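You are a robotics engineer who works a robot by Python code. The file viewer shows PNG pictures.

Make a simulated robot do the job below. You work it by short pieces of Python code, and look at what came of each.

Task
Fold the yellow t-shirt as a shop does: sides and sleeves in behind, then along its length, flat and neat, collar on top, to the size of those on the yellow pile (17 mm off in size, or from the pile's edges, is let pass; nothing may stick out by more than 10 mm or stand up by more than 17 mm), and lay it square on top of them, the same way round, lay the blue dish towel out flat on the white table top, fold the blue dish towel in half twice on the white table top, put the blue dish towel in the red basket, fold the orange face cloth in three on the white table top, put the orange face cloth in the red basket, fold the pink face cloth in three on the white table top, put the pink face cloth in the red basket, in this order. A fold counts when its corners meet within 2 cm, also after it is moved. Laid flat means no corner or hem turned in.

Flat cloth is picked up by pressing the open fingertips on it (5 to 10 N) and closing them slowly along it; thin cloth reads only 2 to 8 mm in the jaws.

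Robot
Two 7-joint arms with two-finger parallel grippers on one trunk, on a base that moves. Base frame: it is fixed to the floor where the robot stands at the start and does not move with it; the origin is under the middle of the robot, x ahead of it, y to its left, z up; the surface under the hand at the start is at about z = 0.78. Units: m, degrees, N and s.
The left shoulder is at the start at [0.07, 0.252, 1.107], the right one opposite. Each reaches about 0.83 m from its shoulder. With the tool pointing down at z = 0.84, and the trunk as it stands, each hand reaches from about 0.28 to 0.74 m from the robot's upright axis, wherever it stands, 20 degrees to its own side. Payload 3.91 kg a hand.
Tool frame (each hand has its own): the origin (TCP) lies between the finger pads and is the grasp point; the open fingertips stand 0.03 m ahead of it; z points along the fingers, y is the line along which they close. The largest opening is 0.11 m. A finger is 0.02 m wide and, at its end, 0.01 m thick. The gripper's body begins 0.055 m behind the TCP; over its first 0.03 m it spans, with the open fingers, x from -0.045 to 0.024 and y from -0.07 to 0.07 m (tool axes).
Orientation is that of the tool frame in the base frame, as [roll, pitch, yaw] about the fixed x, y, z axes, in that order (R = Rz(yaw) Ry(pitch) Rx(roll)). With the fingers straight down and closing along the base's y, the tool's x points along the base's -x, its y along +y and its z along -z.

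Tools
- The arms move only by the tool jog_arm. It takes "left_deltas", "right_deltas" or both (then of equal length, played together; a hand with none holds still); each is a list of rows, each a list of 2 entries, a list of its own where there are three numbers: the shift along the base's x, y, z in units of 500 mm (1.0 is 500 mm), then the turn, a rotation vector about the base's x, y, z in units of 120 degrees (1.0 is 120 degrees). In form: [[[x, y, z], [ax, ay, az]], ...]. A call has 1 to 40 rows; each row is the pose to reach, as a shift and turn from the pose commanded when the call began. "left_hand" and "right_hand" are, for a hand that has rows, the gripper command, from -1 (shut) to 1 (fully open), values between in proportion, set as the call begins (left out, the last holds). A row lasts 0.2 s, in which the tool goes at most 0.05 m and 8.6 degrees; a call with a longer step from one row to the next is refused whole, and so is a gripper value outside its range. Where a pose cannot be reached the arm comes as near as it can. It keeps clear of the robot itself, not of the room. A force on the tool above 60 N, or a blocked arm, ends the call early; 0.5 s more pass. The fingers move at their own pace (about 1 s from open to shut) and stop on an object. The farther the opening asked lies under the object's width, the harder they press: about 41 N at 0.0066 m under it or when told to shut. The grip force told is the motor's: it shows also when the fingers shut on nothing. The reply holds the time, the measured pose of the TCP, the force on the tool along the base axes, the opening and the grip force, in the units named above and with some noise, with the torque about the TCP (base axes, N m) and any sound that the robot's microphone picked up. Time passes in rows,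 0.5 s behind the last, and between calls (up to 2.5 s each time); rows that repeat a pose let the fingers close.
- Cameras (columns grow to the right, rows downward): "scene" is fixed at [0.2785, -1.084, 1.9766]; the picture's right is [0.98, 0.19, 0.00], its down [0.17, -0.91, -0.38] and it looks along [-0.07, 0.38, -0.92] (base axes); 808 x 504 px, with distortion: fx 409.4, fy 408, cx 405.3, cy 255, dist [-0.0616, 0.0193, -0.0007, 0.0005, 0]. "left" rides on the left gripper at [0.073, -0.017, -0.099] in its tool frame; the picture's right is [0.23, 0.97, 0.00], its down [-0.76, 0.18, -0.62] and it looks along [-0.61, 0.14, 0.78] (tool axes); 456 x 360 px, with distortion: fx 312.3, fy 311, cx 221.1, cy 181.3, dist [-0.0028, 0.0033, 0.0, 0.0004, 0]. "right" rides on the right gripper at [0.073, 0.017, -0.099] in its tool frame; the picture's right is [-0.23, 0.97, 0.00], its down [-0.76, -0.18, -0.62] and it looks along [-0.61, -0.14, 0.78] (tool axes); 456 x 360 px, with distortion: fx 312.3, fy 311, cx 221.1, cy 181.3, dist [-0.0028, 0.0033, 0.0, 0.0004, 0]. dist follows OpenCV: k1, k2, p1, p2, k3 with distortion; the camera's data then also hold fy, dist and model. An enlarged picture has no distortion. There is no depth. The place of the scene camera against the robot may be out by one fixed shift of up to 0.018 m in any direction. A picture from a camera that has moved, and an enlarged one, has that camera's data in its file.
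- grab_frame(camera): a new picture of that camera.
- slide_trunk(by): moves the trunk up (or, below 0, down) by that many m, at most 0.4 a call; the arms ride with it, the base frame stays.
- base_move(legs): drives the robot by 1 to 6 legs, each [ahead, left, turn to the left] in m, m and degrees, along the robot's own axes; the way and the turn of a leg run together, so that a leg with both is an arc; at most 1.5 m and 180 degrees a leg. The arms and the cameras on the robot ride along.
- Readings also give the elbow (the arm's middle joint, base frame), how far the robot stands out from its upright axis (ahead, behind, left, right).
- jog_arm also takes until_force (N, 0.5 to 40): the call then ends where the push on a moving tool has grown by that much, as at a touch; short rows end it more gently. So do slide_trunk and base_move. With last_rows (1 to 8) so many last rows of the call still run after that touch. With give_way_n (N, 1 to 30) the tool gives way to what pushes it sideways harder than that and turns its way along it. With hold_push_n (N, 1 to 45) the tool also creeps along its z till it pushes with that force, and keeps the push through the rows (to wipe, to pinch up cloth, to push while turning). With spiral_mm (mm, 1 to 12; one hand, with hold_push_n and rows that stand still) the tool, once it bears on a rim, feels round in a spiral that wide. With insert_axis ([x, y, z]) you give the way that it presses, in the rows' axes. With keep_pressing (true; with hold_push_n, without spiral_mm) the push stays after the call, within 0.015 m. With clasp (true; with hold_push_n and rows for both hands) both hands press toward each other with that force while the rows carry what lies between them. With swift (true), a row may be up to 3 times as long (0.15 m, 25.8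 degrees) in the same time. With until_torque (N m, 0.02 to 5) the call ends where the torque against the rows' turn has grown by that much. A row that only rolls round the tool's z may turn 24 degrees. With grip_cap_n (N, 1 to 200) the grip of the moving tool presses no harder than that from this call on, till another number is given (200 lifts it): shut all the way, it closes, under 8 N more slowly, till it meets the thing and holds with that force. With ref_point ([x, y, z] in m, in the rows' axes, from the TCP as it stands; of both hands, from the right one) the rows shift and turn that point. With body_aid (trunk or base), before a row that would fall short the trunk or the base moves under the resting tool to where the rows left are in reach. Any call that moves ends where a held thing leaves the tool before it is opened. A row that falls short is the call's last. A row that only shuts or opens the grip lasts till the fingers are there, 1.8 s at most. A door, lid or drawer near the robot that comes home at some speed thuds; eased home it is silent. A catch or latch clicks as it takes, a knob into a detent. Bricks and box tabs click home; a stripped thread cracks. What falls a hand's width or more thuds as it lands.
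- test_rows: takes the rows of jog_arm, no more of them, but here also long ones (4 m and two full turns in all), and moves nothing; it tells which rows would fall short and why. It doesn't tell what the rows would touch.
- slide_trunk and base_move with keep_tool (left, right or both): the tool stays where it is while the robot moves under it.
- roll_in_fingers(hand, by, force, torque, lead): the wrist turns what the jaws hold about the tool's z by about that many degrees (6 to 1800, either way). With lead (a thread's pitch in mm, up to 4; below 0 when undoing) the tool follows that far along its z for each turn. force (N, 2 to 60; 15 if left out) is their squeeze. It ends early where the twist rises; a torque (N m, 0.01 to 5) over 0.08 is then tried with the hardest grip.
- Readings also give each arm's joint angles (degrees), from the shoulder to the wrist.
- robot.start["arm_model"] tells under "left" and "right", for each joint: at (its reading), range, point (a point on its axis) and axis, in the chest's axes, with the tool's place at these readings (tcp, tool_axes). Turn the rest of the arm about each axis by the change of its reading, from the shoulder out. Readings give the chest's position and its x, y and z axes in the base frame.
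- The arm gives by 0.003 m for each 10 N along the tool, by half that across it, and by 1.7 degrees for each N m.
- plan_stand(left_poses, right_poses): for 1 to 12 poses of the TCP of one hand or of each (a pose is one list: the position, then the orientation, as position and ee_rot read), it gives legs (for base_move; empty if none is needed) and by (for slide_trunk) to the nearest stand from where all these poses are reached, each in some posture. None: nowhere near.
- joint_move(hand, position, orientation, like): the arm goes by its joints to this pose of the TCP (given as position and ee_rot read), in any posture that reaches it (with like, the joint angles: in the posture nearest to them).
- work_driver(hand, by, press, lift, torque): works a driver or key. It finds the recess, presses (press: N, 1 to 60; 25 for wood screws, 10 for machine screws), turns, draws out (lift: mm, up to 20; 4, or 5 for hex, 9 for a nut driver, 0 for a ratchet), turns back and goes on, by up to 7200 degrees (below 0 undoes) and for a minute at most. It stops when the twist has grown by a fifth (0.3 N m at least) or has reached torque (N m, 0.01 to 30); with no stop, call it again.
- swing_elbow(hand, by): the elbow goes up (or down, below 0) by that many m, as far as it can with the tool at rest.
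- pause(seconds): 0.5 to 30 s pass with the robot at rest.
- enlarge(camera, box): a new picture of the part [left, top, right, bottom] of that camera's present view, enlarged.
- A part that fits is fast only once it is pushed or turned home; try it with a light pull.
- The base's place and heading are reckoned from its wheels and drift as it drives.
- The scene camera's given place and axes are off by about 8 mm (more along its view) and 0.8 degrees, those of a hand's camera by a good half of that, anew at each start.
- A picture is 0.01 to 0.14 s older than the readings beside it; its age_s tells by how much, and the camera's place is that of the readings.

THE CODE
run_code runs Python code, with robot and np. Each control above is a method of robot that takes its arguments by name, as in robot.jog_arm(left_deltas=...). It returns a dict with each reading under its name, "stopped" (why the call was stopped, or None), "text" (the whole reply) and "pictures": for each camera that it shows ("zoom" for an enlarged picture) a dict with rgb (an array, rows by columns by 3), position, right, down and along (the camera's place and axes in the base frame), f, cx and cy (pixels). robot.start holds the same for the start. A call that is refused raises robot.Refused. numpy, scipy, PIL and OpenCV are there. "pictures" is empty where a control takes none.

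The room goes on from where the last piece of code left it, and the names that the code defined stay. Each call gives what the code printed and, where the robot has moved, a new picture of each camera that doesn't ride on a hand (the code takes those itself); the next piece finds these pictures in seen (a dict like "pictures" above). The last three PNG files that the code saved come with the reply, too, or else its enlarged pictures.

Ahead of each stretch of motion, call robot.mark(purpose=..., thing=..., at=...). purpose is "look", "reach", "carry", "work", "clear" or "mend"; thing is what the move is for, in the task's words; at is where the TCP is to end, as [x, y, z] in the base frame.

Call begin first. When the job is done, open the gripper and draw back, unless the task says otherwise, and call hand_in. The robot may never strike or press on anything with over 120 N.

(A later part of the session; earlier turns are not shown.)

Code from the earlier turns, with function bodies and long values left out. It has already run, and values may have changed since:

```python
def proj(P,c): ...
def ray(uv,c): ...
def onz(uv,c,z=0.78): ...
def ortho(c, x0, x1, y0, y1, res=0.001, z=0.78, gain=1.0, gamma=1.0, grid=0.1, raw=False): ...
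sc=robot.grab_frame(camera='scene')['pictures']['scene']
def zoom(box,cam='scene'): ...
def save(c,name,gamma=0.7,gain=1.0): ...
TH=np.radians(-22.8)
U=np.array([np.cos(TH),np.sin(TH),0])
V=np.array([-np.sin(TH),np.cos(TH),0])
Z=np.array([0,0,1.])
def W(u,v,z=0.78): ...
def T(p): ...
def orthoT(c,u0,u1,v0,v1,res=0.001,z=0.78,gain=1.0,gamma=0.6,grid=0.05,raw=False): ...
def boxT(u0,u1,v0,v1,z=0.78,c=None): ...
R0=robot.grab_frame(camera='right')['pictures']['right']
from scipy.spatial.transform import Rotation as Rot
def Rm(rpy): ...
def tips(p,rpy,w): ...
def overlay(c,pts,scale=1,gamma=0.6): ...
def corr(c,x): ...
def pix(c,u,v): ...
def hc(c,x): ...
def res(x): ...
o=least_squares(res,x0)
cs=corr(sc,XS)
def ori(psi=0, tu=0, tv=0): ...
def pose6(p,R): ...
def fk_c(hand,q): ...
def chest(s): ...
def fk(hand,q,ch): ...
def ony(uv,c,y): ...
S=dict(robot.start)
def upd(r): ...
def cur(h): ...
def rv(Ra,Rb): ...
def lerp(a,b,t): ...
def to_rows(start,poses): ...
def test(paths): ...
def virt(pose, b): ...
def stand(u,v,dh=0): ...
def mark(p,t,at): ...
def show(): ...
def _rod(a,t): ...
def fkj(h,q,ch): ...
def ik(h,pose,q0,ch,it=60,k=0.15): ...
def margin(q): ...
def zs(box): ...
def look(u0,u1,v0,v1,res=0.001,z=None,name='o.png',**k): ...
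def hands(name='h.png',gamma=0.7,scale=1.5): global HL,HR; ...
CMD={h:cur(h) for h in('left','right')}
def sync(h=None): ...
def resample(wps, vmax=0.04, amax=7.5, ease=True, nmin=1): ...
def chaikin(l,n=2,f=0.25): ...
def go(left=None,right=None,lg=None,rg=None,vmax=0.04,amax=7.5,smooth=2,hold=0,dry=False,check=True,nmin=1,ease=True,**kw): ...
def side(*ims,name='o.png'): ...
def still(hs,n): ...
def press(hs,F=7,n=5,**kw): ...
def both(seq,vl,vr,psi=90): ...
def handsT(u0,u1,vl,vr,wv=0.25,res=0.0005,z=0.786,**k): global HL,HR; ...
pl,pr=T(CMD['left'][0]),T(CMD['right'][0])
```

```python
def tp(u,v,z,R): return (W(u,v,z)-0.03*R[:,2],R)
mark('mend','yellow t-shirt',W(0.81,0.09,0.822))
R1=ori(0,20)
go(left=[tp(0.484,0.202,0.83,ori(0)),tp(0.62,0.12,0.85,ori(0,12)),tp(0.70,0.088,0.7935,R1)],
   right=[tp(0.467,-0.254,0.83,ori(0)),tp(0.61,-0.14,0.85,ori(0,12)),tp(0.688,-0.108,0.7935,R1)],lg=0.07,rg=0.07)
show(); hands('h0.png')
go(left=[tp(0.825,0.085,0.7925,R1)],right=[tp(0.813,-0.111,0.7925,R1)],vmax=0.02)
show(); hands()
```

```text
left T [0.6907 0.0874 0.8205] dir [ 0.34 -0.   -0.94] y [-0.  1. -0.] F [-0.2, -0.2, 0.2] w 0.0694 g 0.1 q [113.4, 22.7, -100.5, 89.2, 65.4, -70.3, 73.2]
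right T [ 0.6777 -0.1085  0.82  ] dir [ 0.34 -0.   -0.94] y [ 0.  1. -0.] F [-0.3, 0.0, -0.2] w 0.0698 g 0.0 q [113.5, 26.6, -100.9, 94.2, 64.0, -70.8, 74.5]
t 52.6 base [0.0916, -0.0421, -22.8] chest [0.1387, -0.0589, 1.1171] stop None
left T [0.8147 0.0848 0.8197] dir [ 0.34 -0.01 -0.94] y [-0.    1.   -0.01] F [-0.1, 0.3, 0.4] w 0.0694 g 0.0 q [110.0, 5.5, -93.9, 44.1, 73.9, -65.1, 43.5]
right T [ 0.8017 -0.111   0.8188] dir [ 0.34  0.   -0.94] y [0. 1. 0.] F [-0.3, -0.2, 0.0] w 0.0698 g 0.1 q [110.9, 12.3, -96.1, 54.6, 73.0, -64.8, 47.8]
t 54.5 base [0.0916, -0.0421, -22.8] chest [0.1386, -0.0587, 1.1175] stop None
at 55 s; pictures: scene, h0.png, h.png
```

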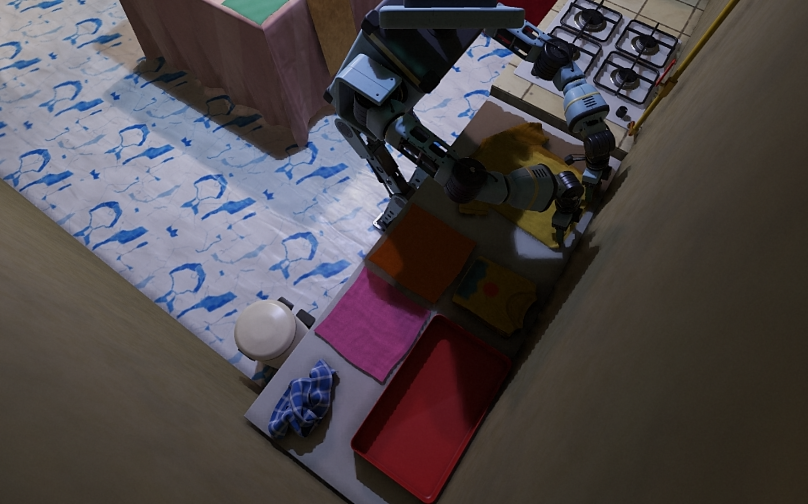

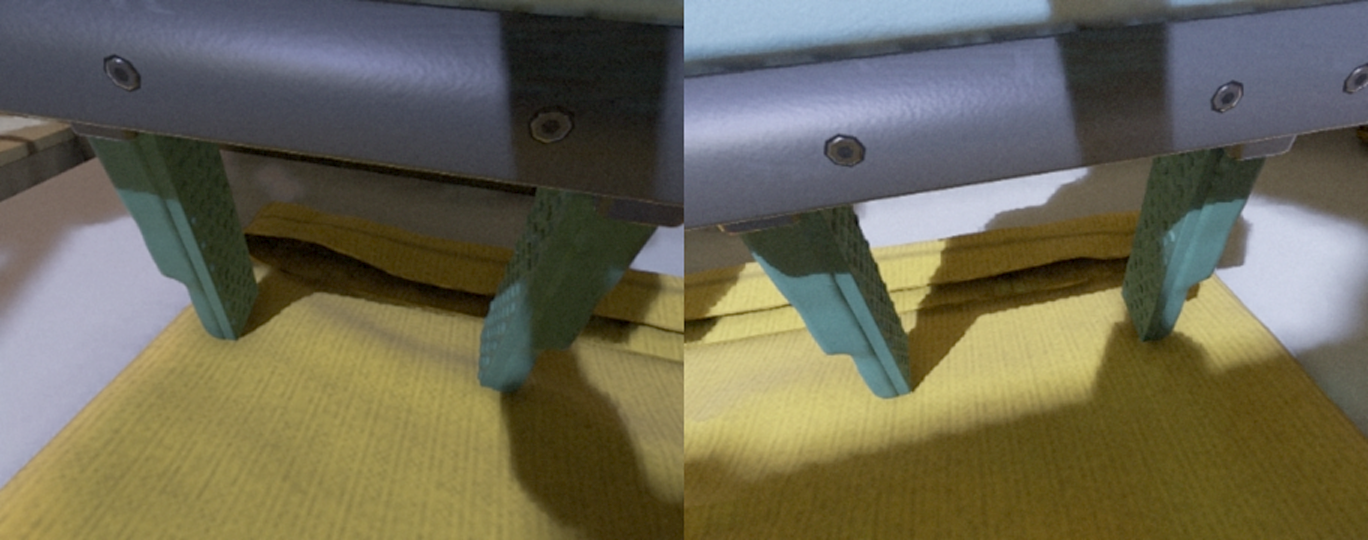

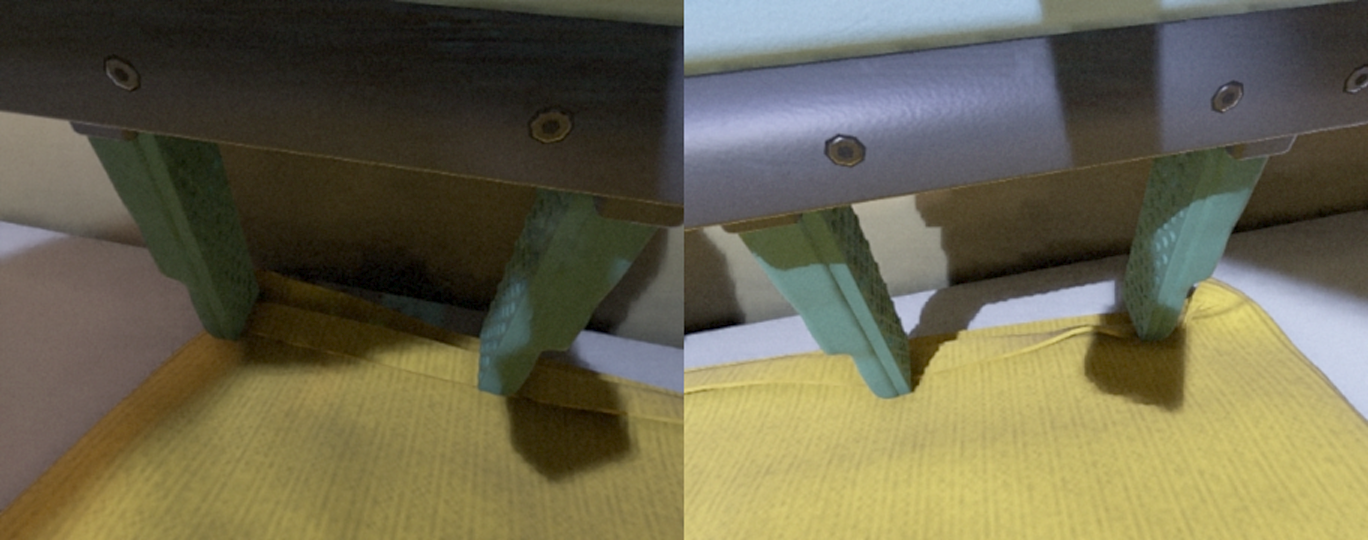

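```python
mark('clear','yellow t-shirt',W(0.72,0.14,0.90))
go(left=[tp(0.825,0.085,0.83,R1),tp(0.74,0.13,0.88,ori(0,15))],right=[tp(0.813,-0.111,0.83,R1),tp(0.72,-0.15,0.88,ori(0,15))],lg=0.036,rg=0.036)
hands(); handsT(0.68,0.88,0.08,-0.10,z=0.786,res=0.0004)
c=look(0.28,0.89,-0.32,0.32,res=0.0008,z=0.785)
```

```text
at 56 s; pictures: scene, h.png, ho.png, o.png
```

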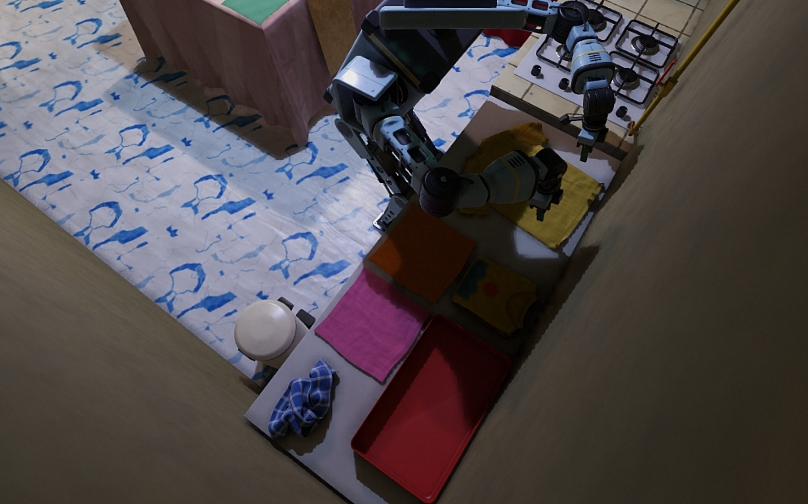

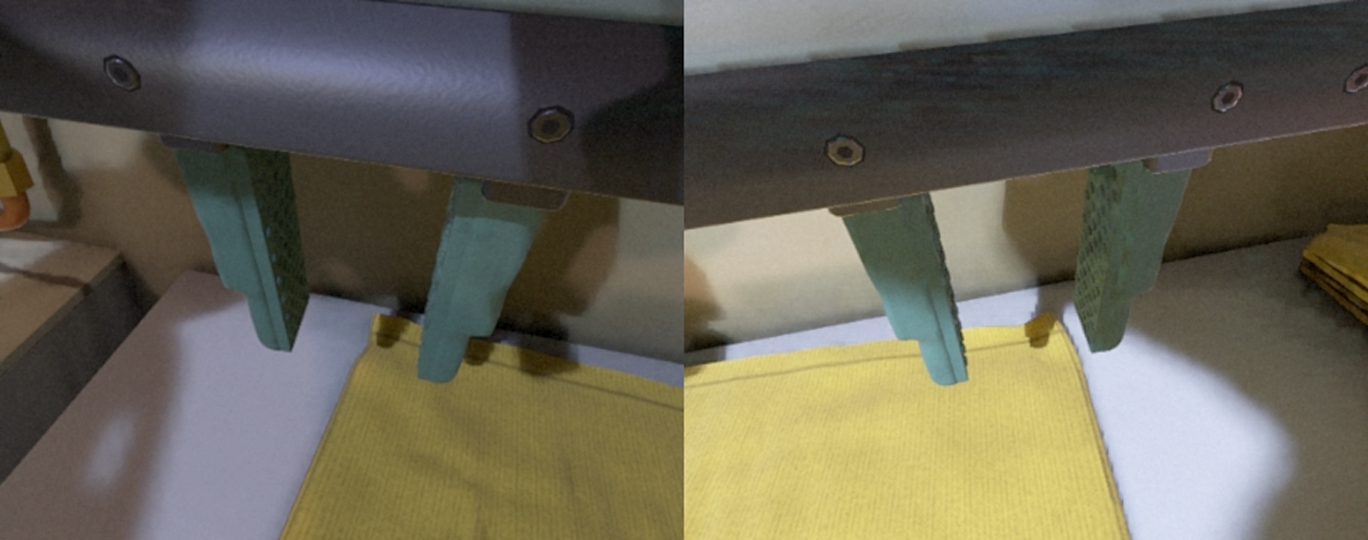

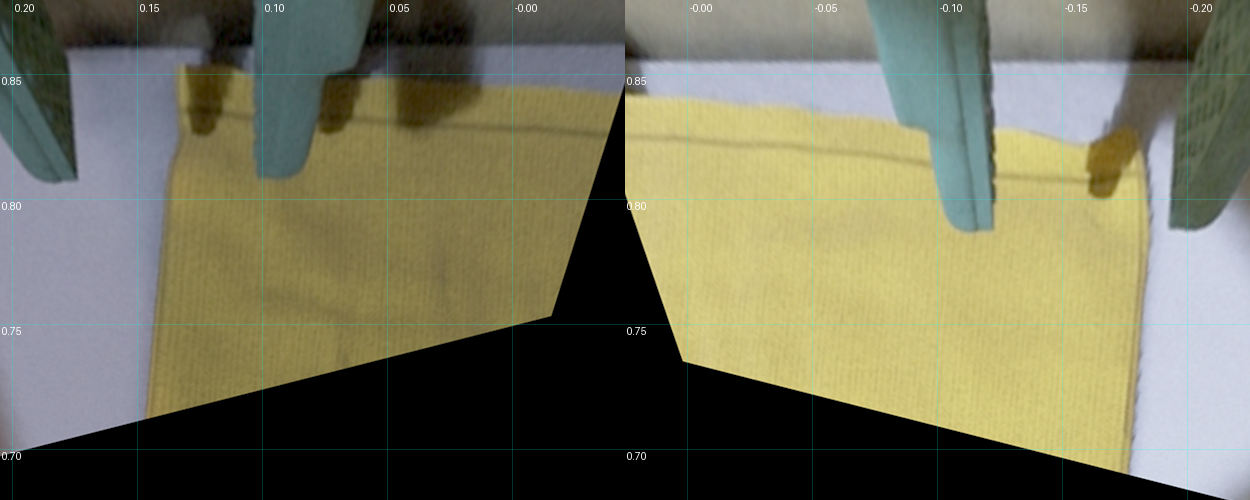

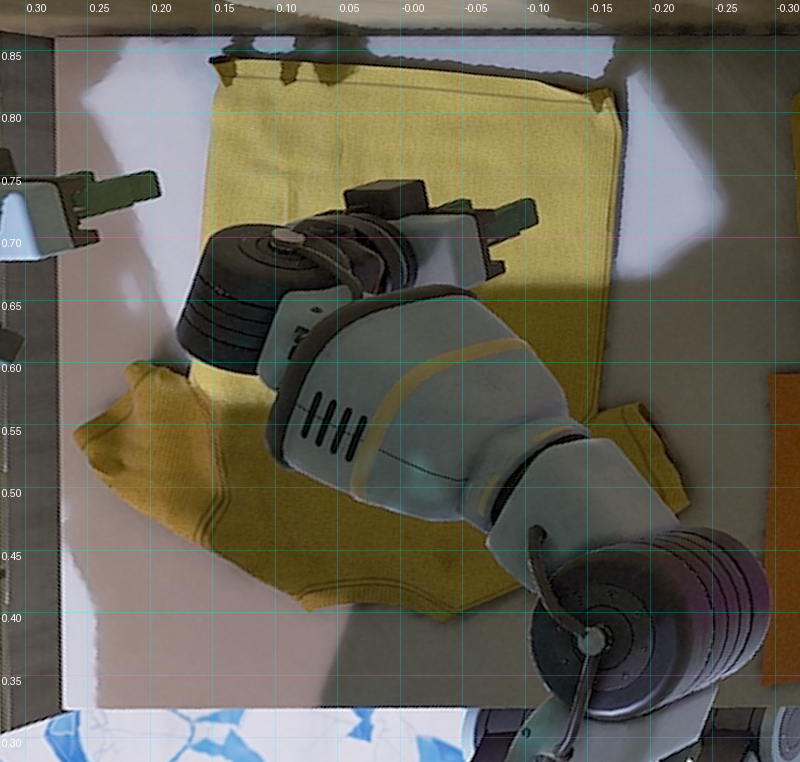

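```python
def tri(obs):
    A=np.zeros((3,3)); b=np.zeros(3)
    for uv,c in obs:
        d=ray(uv,c); d/=np.linalg.norm(d); M=np.eye(3)-np.outer(d,d); A+=M; b+=M@np.asarray(c['position'])
    p=np.linalg.solve(A,b)
    return T(p).round(4),[np.round(proj(p,c)-uv,1) for uv,c in obs]
cr0=hc(R0,o.x[12:18])
print('sun',tri([(pix(sc,0.683,-0.428),cs),(pix(R0,0.729,-0.433),cr0)]))
print('near-left',tri([(pix(sc,0.599,-0.35),cs),(pix(R0,0.636,-0.345),cr0)]))
print('wave',tri([(pix(sc,0.649,-0.458),cs),(pix(R0,0.697,-0.466),cr0)]))
c_pile=zs(boxT(0.58,0.87,-0.55,-0.28,0.80,cs))
orthoT(c_pile,0.58,0.87,-0.56,-0.28,res=0.0004,z=0.815,gamma=0.5,gain=1.3,grid=0.02).save('o.png')
save(c_pile,'a.png',gamma=0.5,gain=1.3)
save(zoom([0,130,110,220],'right')['rgb'][::-1,::-1],'b.png',gamma=0.5)
```

```text
sun (array([ 0.7028, -0.4224,  0.8237]), [array([-0.3,  0.1]), array([0.4, 0.5])])
near-left (array([ 0.6218, -0.3436,  0.8148]), [array([ 0.1, -0. ]), array([-0.1, -0.1])])
wave (array([ 0.671 , -0.4518,  0.8254]), [array([-0.,  0.]), array([0., 0.])])
at 56 s; pictures: o.png, a.png, b.png
```

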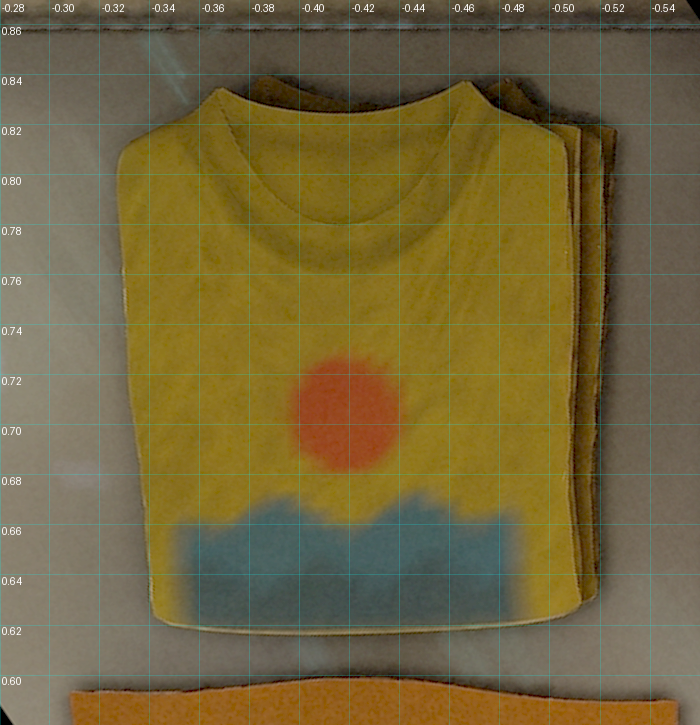

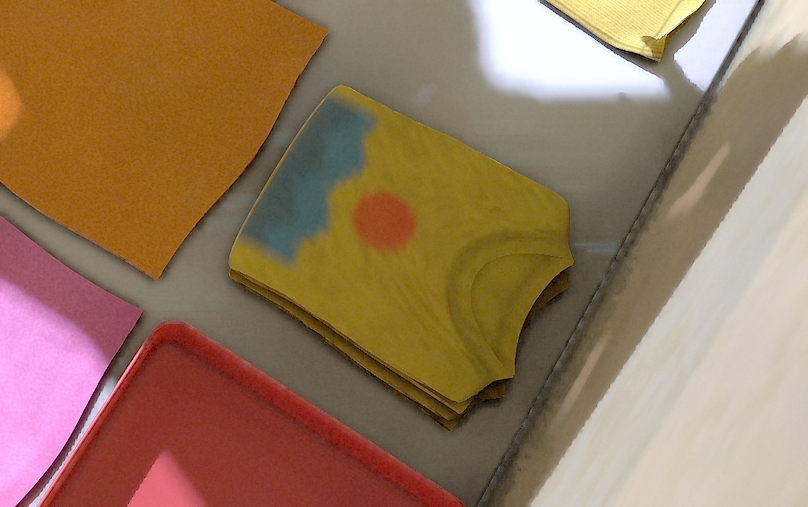

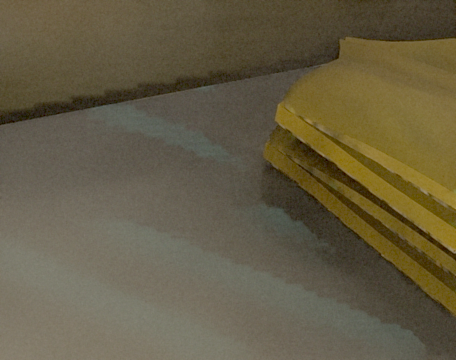

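```python
class Fr:
    def __init__(s,u,v,ang): s.u=u; s.v=v; s.ang=ang; s.c=np.cos(np.radians(ang)); s.s=np.sin(np.radians(ang))
    def uv(s,a,b): return (s.u+s.c*a-s.s*b, s.v+s.s*a+s.c*b)
    def ab(s,u,v): du,dv=u-s.u,v-s.v; return (s.c*du+s.s*dv,-s.s*du+s.c*dv)
    def R(s,psi=0,ta=0,tb=0):
        # lean toward +a by ta, then roll about the a axis so that the fingers lean toward +b by tb
        M=Rot.from_rotvec(np.radians(tb)*U).as_matrix()@Rot.from_rotvec(np.radians(-ta)*V).as_matrix()@ori(psi)
        return Rot.from_rotvec(np.radians(s.ang)*Z).as_matrix()@M
    def tip(s,a,b,z,psi=0,ta=0,tb=0): return tp(*s.uv(a,b),z,s.R(psi,ta,tb))
F=Fr(0.397,0.0145,-4.4)
def arc(F,a,b0,b1,H,z0,z1,psi,ta,tb1,n=8,tb0=0,ta1=None):
    out=[]; ta1=ta if ta1 is None else ta1
    for t in np.linspace(0,1,n+1)[1:]:
        th=np.pi*t; s_=(1-np.cos(th))/2
        out.append(F.tip(a,b0+(b1-b0)*s_,z0+(z1-z0)*t+H*np.sin(th),psi,ta+(ta1-ta)*t,tb0+(tb1-tb0)*t))
    return out
def vtest(P,b):
    return test({h:[virt(p,b) for p in P[h]] for h in P})
for vb in(0,0.08):
  for tb in(30,45):
    Lp=[F.tip(0.385,0.147,0.85,0,20),F.tip(0.385,0.147,0.79,0,20)]+arc(F,0.385,0.147,0.05,0.04,0.788,0.80,0,20,tb)
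    Rp=[F.tip(0.11,0.1,0.87,0,0),F.tip(0.11,0.24,0.785,0,0)]+arc(F,0.11,0.24,-0.045,0.10,0.785,0.80,0,0,tb)
    print(vb,tb,vtest({'left':Lp,'right':Rp},stand(0.10,vb)),'\n')
```

```text
0 30 right hand would fall short: row 2, 3 (row 2: the arm would meet the robot's body; short by 0.082 m and 0.0 degrees; another posture of the arm reaches the last pose; with body_aid the robot looks for a place from which the rows are in reach) 

0 45 left hand would fall short: row 9, 10 (row 9: the arm would meet the robot's body; short by 0.016 m and 5.0 degrees; no clear posture reaches the last pose from here; it does with the base 0.071 m ahead and -0.071 to the left; it does with the tool turned by [-10.0, -19.0, -21.0] degrees about the base axes; with body_aid the robot looks for a place from which the rows are in reach)
right hand would fall short: row 2, 3 (row 2: the arm would meet the robot's body; short by 0.082 m and 0.0 degrees; another posture of the arm reaches the last pose; with body_aid the robot looks for a place from which the rows are in reach) 

0.08 30 left hand would fall short: row 7, 8, 9, 10 (row 7: the arm would meet the robot's body; short by 0.01 m and 2.0 degrees; no clear posture reaches the last pose from here; it does with the base 0.0 m ahead and -0.1 to the left and the trunk moved by -0.15; with body_aid the robot looks for a place from which the rows are in reach)
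right hand would fall short: row 3 (row 3: the arm would meet the other arm; short by 0.012 m and 1.0 degrees; another posture of the arm reaches the last pose; with body_aid the robot looks for a place from which the rows are in reach) 

0.08 45 left hand would fall short: row 6, 7, 8, 9, 10 (row 6: the arm would meet the robot's body; short by 0.007 m and 2.0 degrees; no clear posture reaches the last pose from here; it does with the base 0.0 m ahead and -0.1 to the left and the trunk moved by -0.3; with body_aid the robot looks for a place from which the rows are in reach)
right hand would fall short: row 3 (row 3: the arm would meet the other arm; short by 0.012 m and 2.0 degrees; another posture of the arm reaches the last pose; with body_aid the robot looks for a place from which the rows are in reach)
at 56 s; pictures: scene
```

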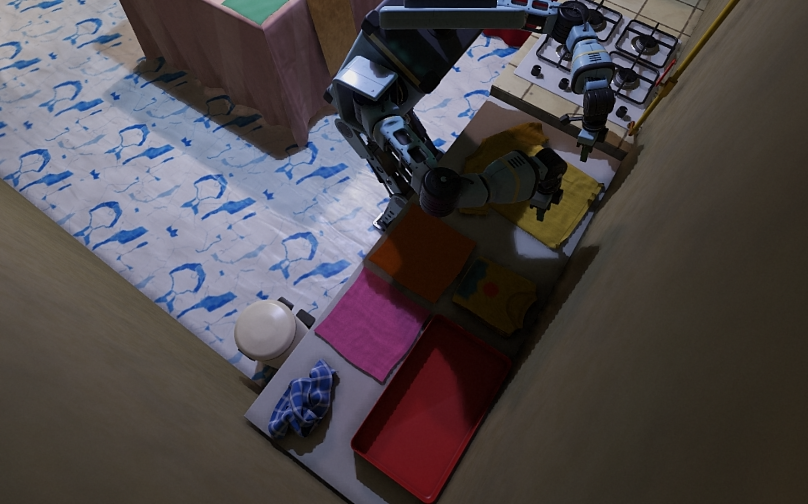

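```python
import re,time
def brief(t):
    if 'every row' in t: return 'OK'
    return ' | '.join(re.findall(r'(\w+ hand) would fall short: (row [\d, ]+)\(row \d+: ([^;]+); (short by [\d.]+)',t) and [' '.join(m) for m in re.findall(r'(\w+) hand would fall short: row ([\d, ]+)\(row \d+: ([^;]+); short by ([\d.]+)',t)] or [t])
t0=time.time()
def leftfold(tb=30,tbn=30,ta=20):
    Lp=[F.tip(0.385,0.147,0.85,0,ta),F.tip(0.385,0.147,0.79,0,ta)]+arc(F,0.385,0.147,0.05,0.04,0.788,0.80,0,ta,tb,n=5)
    Rp=[F.tip(0.11,0.1,0.87,0,0),F.tip(0.11,0.24,0.785,0,0)]+arc(F,0.11,0.24,-0.045,0.10,0.785,0.80,0,0,tbn,n=5)
    return {'left':Lp,'right':Rp}
for ub,vb,dh in[(0.10,0.08,-10),(0.10,0.12,-10),(0.10,0.12,-20),(0.10,0.16,-20),(0.10,0.2,-30),(0.12,0.16,-30),(0.10,0.06,-20),(0.10,0.0,-10),(0.10,0.04,0),(0.10,0.0,10)]:
    print(ub,vb,dh,brief(vtest(leftfold(),stand(ub,vb,dh))))
print(time.time()-t0)
```

```text
0.1 0.08 -10 right 2, 3  the arm would meet the robot's body 0.069
0.1 0.12 -10 left 7  the arm would meet the robot's body 0.027 | right 2  the arm would meet the robot's body 0.021
0.1 0.12 -20 right 2, 3  the arm would meet the robot's body 0.102
0.1 0.16 -20 right 2, 3  the arm would meet the robot's body 0.058
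0.1 0.2 -30 right 2, 3  the arm would meet the robot's body 0.097
0.12 0.16 -30 right 2, 3, 4  the arm would meet the robot's body 0.131
0.1 0.06 -20 right 1, 2, 3, 4  the arm would meet the robot's body 0.011
0.1 0.0 -10 right 2, 3, 4  the arm would meet the robot's body 0.164
0.1 0.04 0 left 6, 7  the arm would meet the robot's body 0.007 | right 2  the arm would meet the robot's body 0.036
0.1 0.0 10 left 2, 6, 7  the arm would meet the other arm 0.028 | right 2, 5  the arm would meet the other arm 0.076
3.6476919651031494
at 56 s; pictures: scene
```

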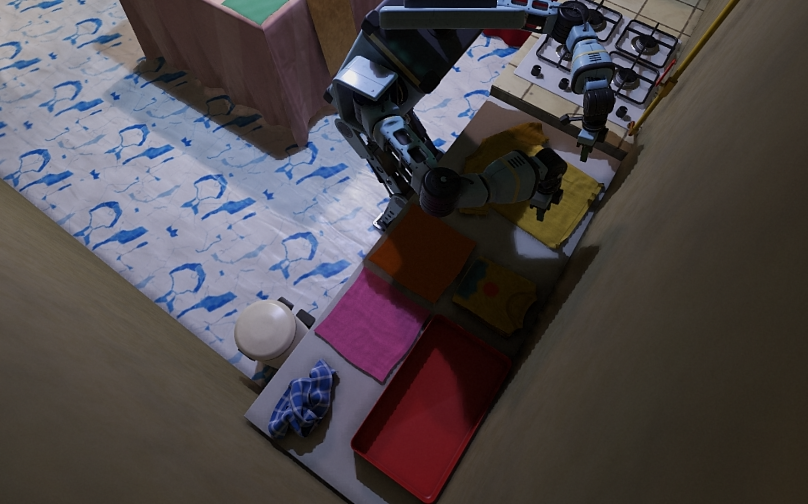

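```python
def seg1(F,sg=1):
    far=[F.tip(0.385,sg*0.147,0.85,0,20),F.tip(0.385,sg*0.147,0.788,0,20),F.tip(0.385,sg*0.143,0.805,0,20),F.tip(0.385,sg*0.125,0.825,0,20,sg*3),F.tip(0.385,sg*0.10,0.832,0,20,sg*5)]
    near=[F.tip(0.11,sg*0.1,0.85,0,0),F.tip(0.11,sg*0.24,0.785,0,0),F.tip(0.11,sg*0.225,0.815,0,0,sg*8),F.tip(0.11,sg*0.17,0.865,0,0,sg*20),F.tip(0.11,sg*0.10,0.89,0,0,sg*28)]
    return {'left':far,'right':near} if sg>0 else {'left':near,'right':far}
def seg2(F,sg=1,tb=35,tn=45):
    far=[F.tip(0.385,sg*0.10,0.832,0,20,sg*5),F.tip(0.385,sg*0.07,0.825,0,20,sg*22),F.tip(0.385,sg*0.045,0.80,0,20,sg*tb)]
    near=[F.tip(0.11,sg*0.10,0.89,0,0,sg*28),F.tip(0.11,sg*0.0,0.86,0,0,sg*38),F.tip(0.11,-sg*0.05,0.80,0,0,sg*tn)]
    return {'left':far,'right':near} if sg>0 else {'left':near,'right':far}
for vb in(0.08,0.10,0.12): print('L1',vb,brief(vtest(seg1(F),stand(0.10,vb))))
for vb in(0.02,0.0,-0.03,-0.06): print('L2',vb,brief(vtest(seg2(F),stand(0.10,vb))),'//',brief(vtest(seg2(F,1,45,50),stand(0.10,vb))))
for vb in(-0.06,-0.08,-0.10): print('R1',vb,brief(vtest(seg1(F,-1),stand(0.10,vb))))
for vb in(-0.02,0.0,0.03): print('R2',vb,brief(vtest(seg2(F,-1),stand(0.10,vb))))
```

```text
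L1 0.08 OK
L1 0.1 OK
L1 0.12 OK
L2 0.02 left 3  the arm would meet the robot's body 0.025 // left 3  the arm would meet the robot's body 0.034
L2 0.0 left 3  the arm would meet the robot's body 0.014 // left 3  the arm would meet the robot's body 0.025
L2 -0.03 OK // left 3  the arm would meet the robot's body 0.012
L2 -0.06 OK // OK
R1 -0.06 OK
R1 -0.08 OK
R1 -0.1 OK
R2 -0.02 right 3  the arm would meet the robot's body 0.017
R2 0.0 right 3  the arm would meet the robot's body 0.006
R2 0.03 OK
at 56 s; pictures: scene
```

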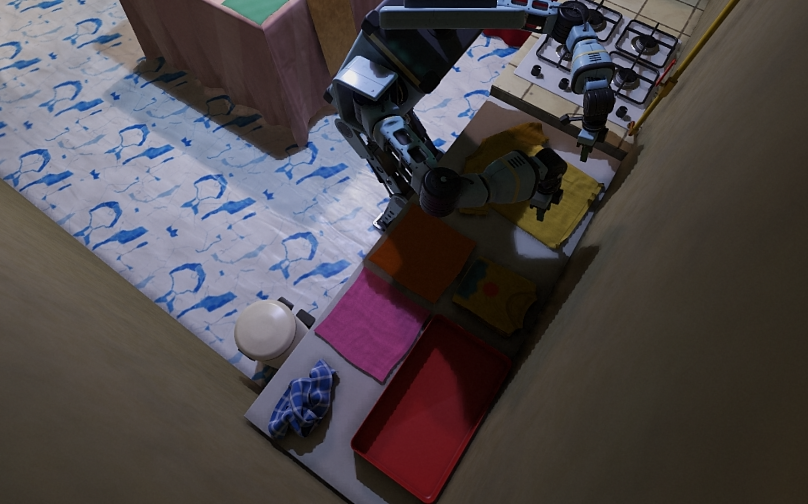

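```python
mark('reach','yellow t-shirt',W(0.525,0.245,0.815))
def base_to(u,v,dh=0,**k):
    x,y,hd=S['robot x, y, heading']; p=W(u,v,0); d=np.array([p[0]-x,p[1]-y]); a=np.radians(hd)
    turn=np.degrees(TH)+dh-hd
    if abs(turn)<0.8: turn=0
    leg=[float(d[0]*np.cos(a)+d[1]*np.sin(a)),float(-d[0]*np.sin(a)+d[1]*np.cos(a)),0.]
    legs=[leg]+([[0,0,float(turn)]] if turn else [])
    r=upd(robot.base_move(legs=legs,**k)); sync()
    if r['stopped']: print('STOPPED',r['stopped'])
    x,y,hd=S['robot x, y, heading']; print('base at',T([x,y,0]).round(3),hd)
base_to(0.10,0.09,keep_tool='left')
go(left=[F.tip(0.37,0.15,0.86,0,18),F.tip(0.375,0.15,0.835,0,20)],right=[F.tip(0.12,0.05,0.87,0,5),F.tip(0.105,0.225,0.84,0,0)],lg=0.028,rg=0.028,vmax=0.035)
show(); hands()
HL=robot.grab_frame(camera='left')['pictures']['left']; HR=robot.grab_frame(camera='right')['pictures']['right']
side(orthoT(HL,0.68,0.88,0.0,0.22,res=0.0004,z=0.786,grid=0.02),orthoT(HR,0.44,0.66,0.10,0.34,res=0.0004,z=0.786,grid=0.02),name='ho.png')
```

```text
STOPPED stopped in leg 1: the robot was blocked (the scanner: something stands in the base's way); the commanded pose is now the measured one
base at [0.097 0.075 0.   ] -22.8
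left T [0.7718 0.1363 0.863 ] dir [ 0.34 -0.03 -0.94] y [ 0.08  1.   -0.  ] F [0.1, 0.1, 0.3] w 0.0277 g 0.0 q [114.5, 11.6, -94.9, 63.8, 72.8, -69.8, 51.6]
right T [0.5185 0.2302 0.8704] dir [ 0.  0. -1.] y [0.08 1.   0.  ] F [0.2, -0.4, 0.2] w 0.0281 g 0.1 q [114.1, -12.5, -93.3, 76.3, 85.8, -86.5, 93.5]
t 63.6 base [0.1182, 0.0311, -22.8] chest [0.1664, 0.0101, 1.1195] stop None
at 64 s; pictures: scene, h.png, ho.png
```

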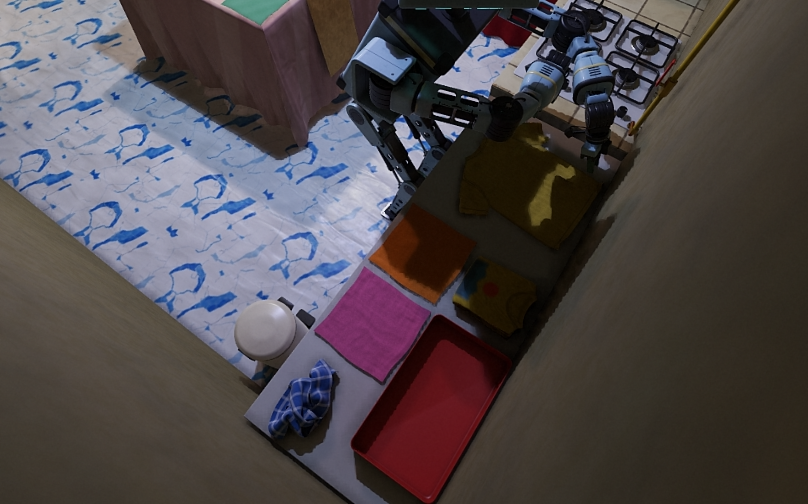

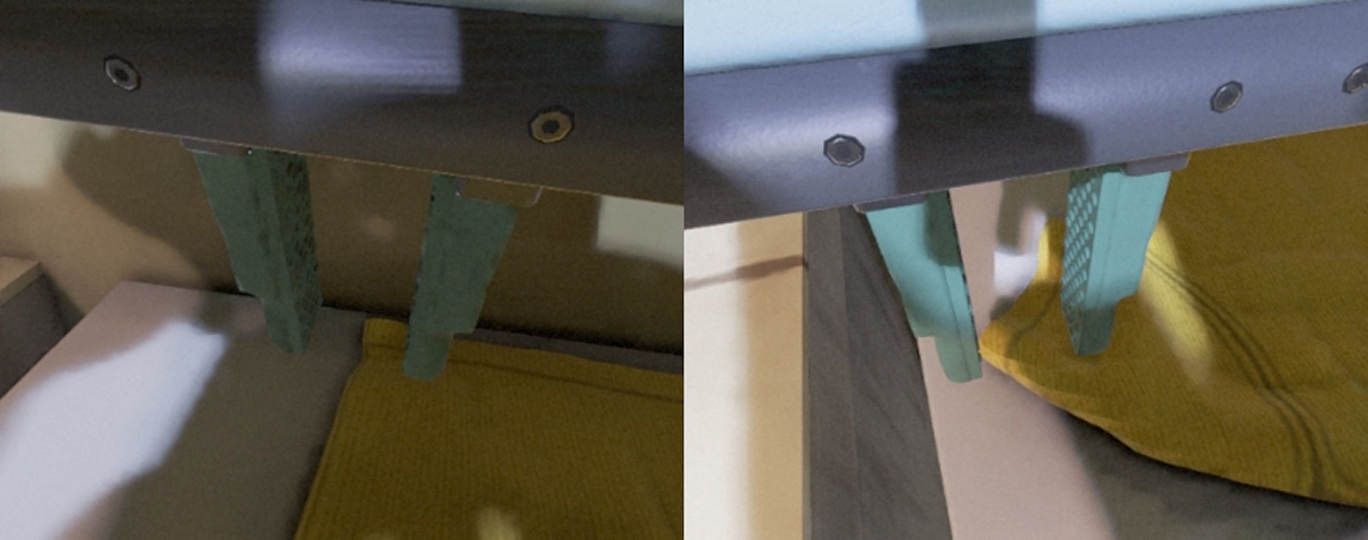

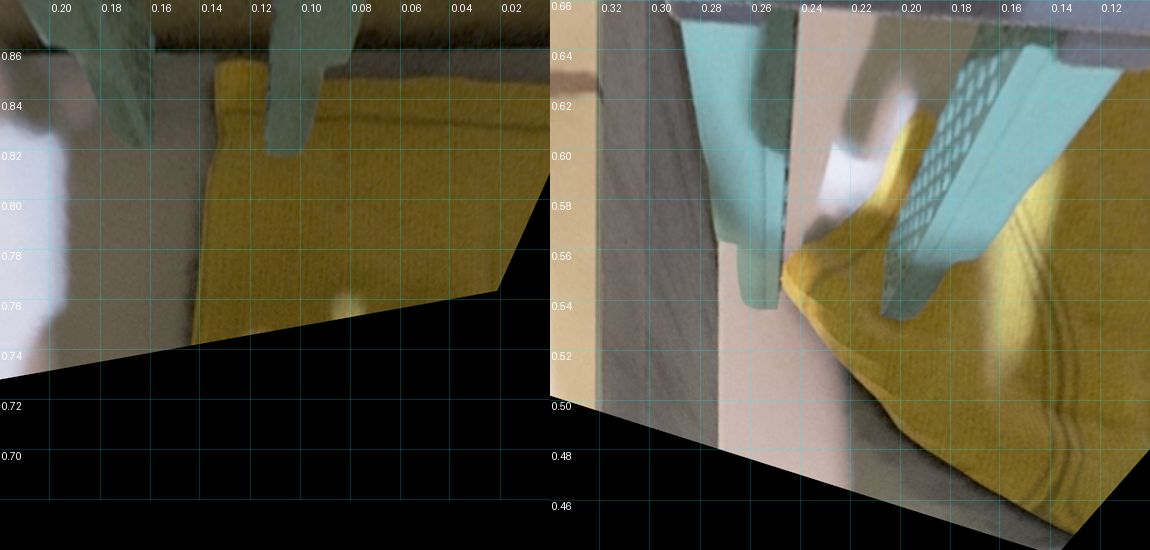

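```python
def pinch(hs,F_=7,n1=6,n2=7):
    press(hs,F_,n1)
    for _ in range(2):
        low=[h for h in hs if np.array(S[h+'_contact_force'])@(-cur(h)[1][:,2])<0.65*F_]
        if not low: break
        press(hs,F_,3)
    z={h:round(float((cur(h)[0]+0.03*cur(h)[1][:,2])[2]),4) for h in hs}; f={h:S[h+'_contact_force'] for h in hs}
    press(hs,F_,n2,grip_cap_n=7.5,**{h+'_hand':-1 for h in hs})
    print('tips at',z,f,'widths',{h:S[h+'_grip_width'] for h in hs})
mark('reach','yellow t-shirt',W(0.54,0.226,0.815))
go(left=[tp(0.785,0.124,0.796,F.R(0,18))],right=[tp(0.54,0.228,0.81,F.R()),tp(0.54,0.227,0.793,F.R())][1:],vmax=0.025)
pinch(('left','right'))
show(); hands()
c=look(0.28,0.89,-0.32,0.32,res=0.0008,z=0.785)
```

```text
tips at {'left': 0.7876, 'right': 0.7838} {'left': [-0.9, 1.5, 7.6], 'right': [0.2, -0.9, 6.9]} widths {'left': 0.0023, 'right': 0.0027}
left T [0.7797 0.1237 0.8161] dir [ 0.31 -0.03 -0.95] y [0.08 1.   0.  ] F [0.3, -0.3, 6.4] w 0.0023 g 10.6 q [112.0, 5.6, -100.0, 52.8, 77.2, -64.4, 47.5]
right T [0.5399 0.2271 0.8138] dir [ 0.  0. -1.] y [0.07 1.   0.  ] F [0.3, -1.0, 7.8] w 0.0027 g 10.3 q [108.4, -13.3, -96.6, 69.2, 81.7, -82.5, 88.1]
t 70.0 base [0.1182, 0.0311, -22.8] chest [0.1652, 0.0103, 1.1197] stop None
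at 70 s; pictures: scene, h.png, o.png
```

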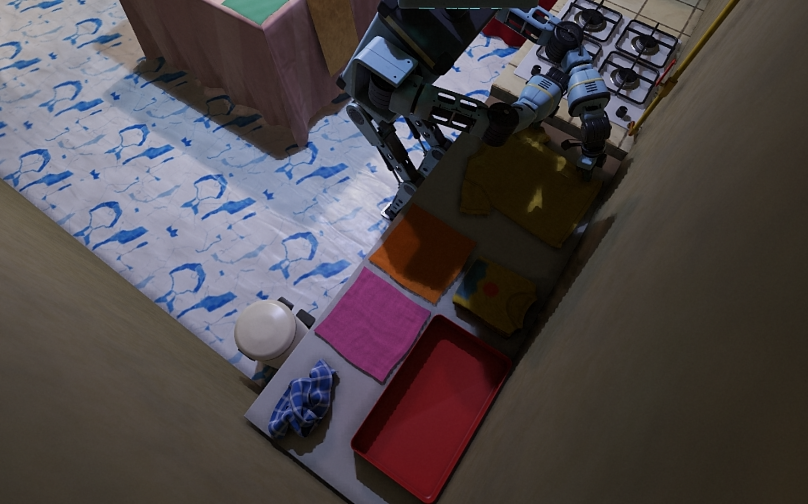

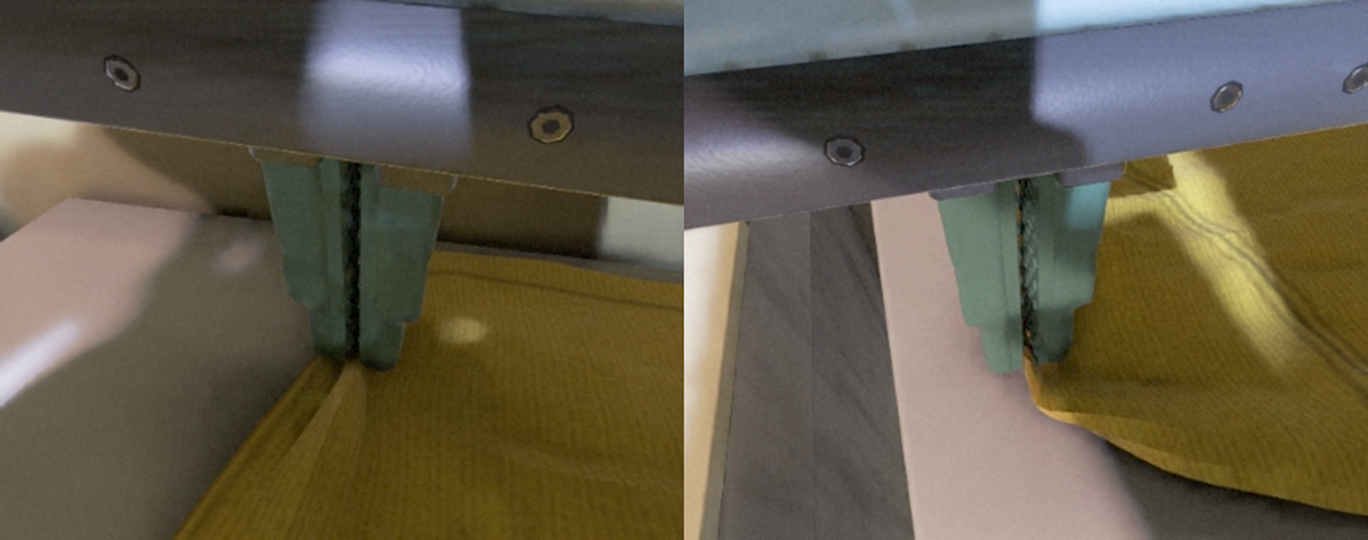

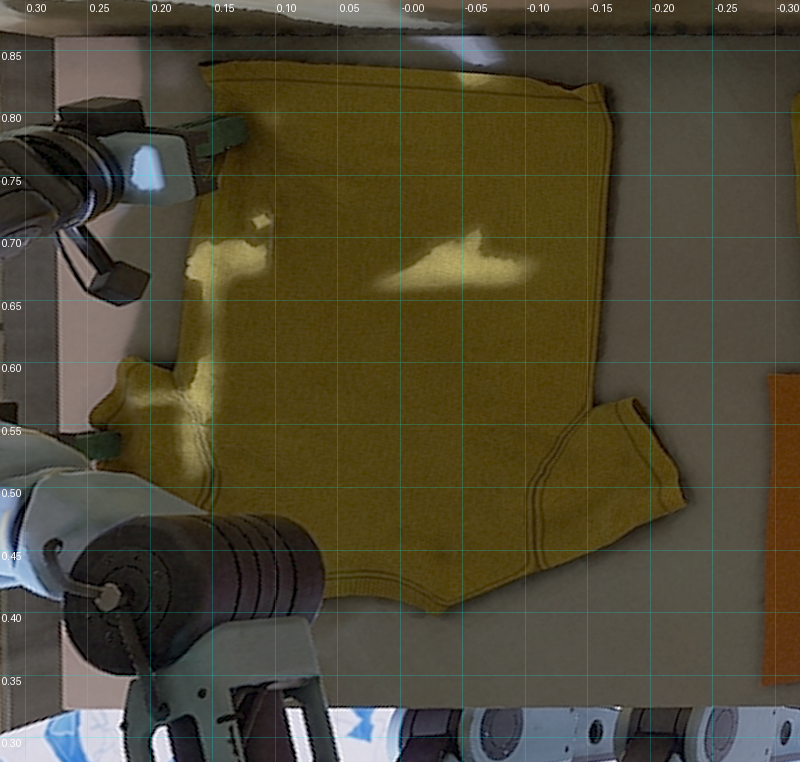

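```python
F=Fr(0.402,0.0225,-4.2)
mark('work','yellow t-shirt',F.tip(0.11,-0.036,0.80,0,0,45)[0])
far=[F.tip(0.379,0.128,0.797,0,18),F.tip(0.379,0.124,0.812,0,18),F.tip(0.379,0.113,0.826,0,18,3),F.tip(0.379,0.098,0.833,0,18,6)]
near=[F.tip(0.122,0.213,0.797,0,0,1),F.tip(0.117,0.20,0.825,0,0,9),F.tip(0.112,0.155,0.87,0,0,20),F.tip(0.11,0.09,0.888,0,0,28)]
go(left=far,right=near,vmax=0.022,lg=0,rg=0,grip_cap_n=25)
show(); hands('h0.png')
base_to(0.10,-0.07,keep_tool='both')
show(); hands()
c=look(0.28,0.89,-0.32,0.32,res=0.0008,z=0.785)
```

```text
left T [0.7779 0.0913 0.8571] dir [ 0.31  0.08 -0.95] y [0.07 0.99 0.11] F [-0.2, 0.4, 0.1] w 0.0016 g 24.8 q [115.8, -2.0, -99.8, 47.1, 76.9, -72.7, 47.8]
right T [0.5171 0.0899 0.9109] dir [ 0.04  0.47 -0.88] y [0.07 0.88 0.47] F [0.2, 0.1, -0.2] w 0.0023 g 23.3 q [107.7, 27.3, -83.1, 116.7, 79.9, -68.1, 93.1]
t 72.4 base [0.1182, 0.0312, -22.8] chest [0.1663, 0.0101, 1.1187] stop None
base at [ 0.1   -0.066  0.   ] -22.4
left T [0.7763 0.0938 0.8573] dir [ 0.31  0.08 -0.95] y [0.07 0.99 0.1 ] F [0.0, 0.3, 0.2] w 0.0016 g 25.0 q [118.0, 21.1, -102.0, 68.3, 76.4, -69.7, 46.5]
right T [0.5164 0.0927 0.9111] dir [ 0.04  0.47 -0.88] y [0.07 0.88 0.47] F [-0.1, 0.2, -0.1] w 0.0023 g 23.3 q [109.1, 2.6, -85.2, 96.8, 76.6, -67.6, 98.7]
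t 76.3 base [0.0664, -0.0996, -22.4] chest [0.1135, -0.1217, 1.1197] stop None
at 77 s; pictures: scene, h0.png, h.png, o.png
```

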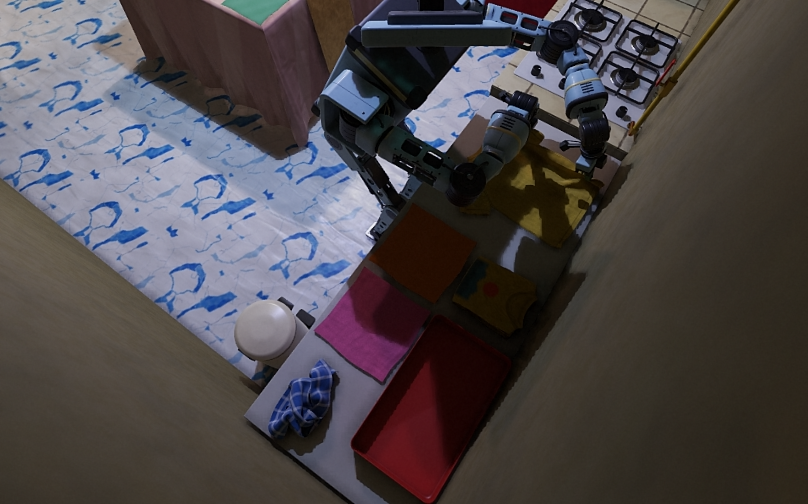

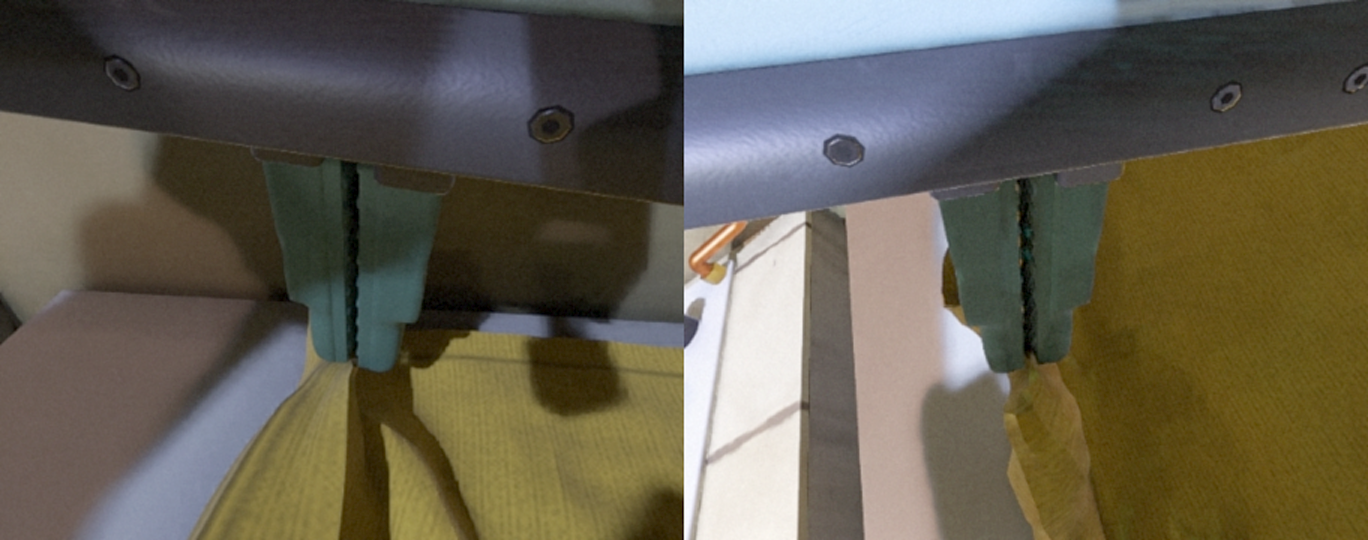

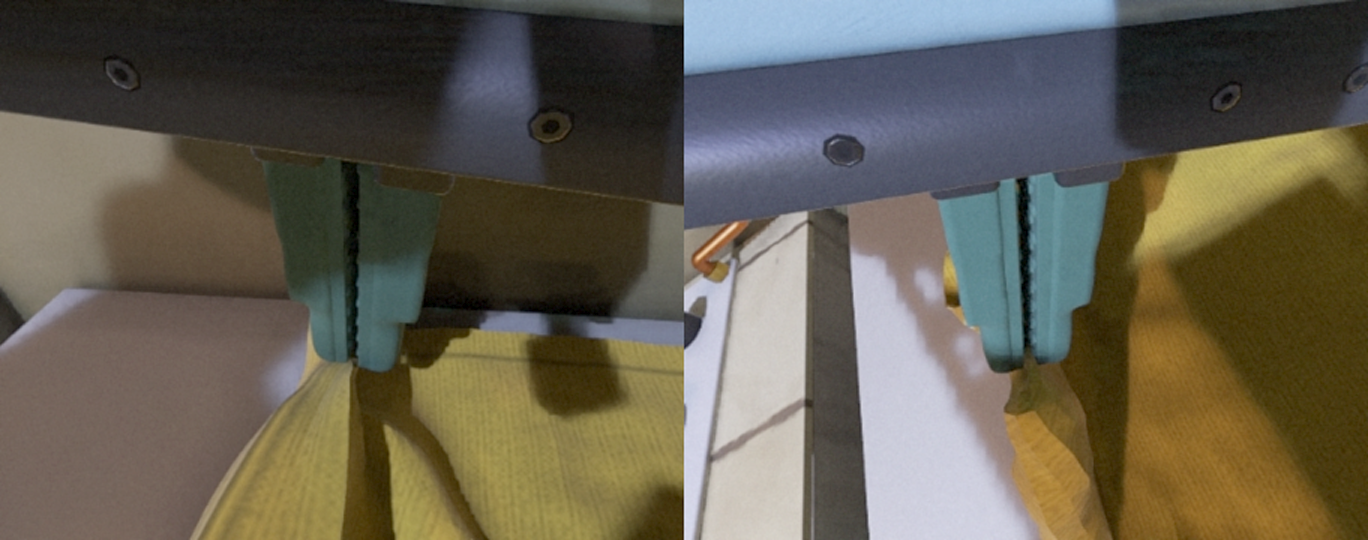

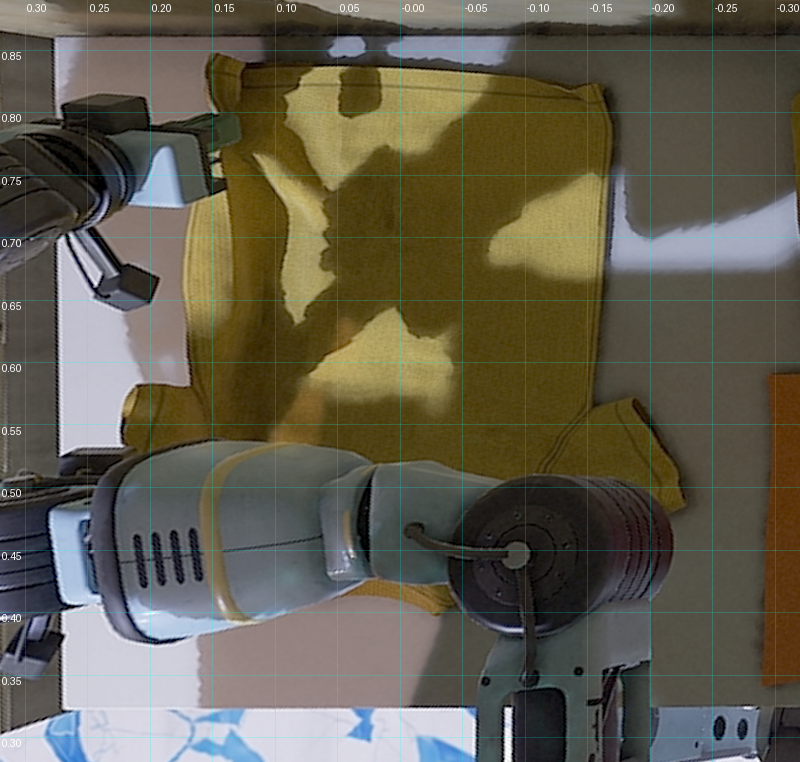

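```python
far=[F.tip(0.379,0.075,0.829,0,18,20),F.tip(0.379,0.052,0.816,0,18,36),F.tip(0.379,0.040,0.804,0,18,42)]
near=[F.tip(0.11,0.035,0.875,0,0,35),F.tip(0.108,-0.015,0.838,0,0,44),F.tip(0.107,-0.040,0.806,0,0,48)]
go(left=far,right=near,vmax=0.022,amax=5)
show(); hands()
c=look(0.28,0.89,-0.32,0.32,res=0.0008,z=0.787)
save(zoom([510,120,620,220]),'a.png',gamma=0.55)
```

```text
left T [0.7727 0.0161 0.8252] dir [ 0.35  0.61 -0.71] y [0.05 0.74 0.67] F [-0.5, 0.2, 0.2] w 0.0016 g 24.6 q [112.2, -11.0, -115.8, 37.8, 63.3, -87.3, 45.2]
right T [ 0.5044 -0.0481  0.8257] dir [ 0.06  0.74 -0.67] y [0.05 0.67 0.74] F [0.3, 0.2, -0.2] w 0.0023 g 23.0 q [89.8, 35.6, -86.1, 117.9, 67.0, -41.4, 84.1]
t 79.1 base [0.0665, -0.0997, -22.4] chest [0.1141, -0.1222, 1.1191] stop None
at 79 s; pictures: scene, h.png, o.png, a.png
```

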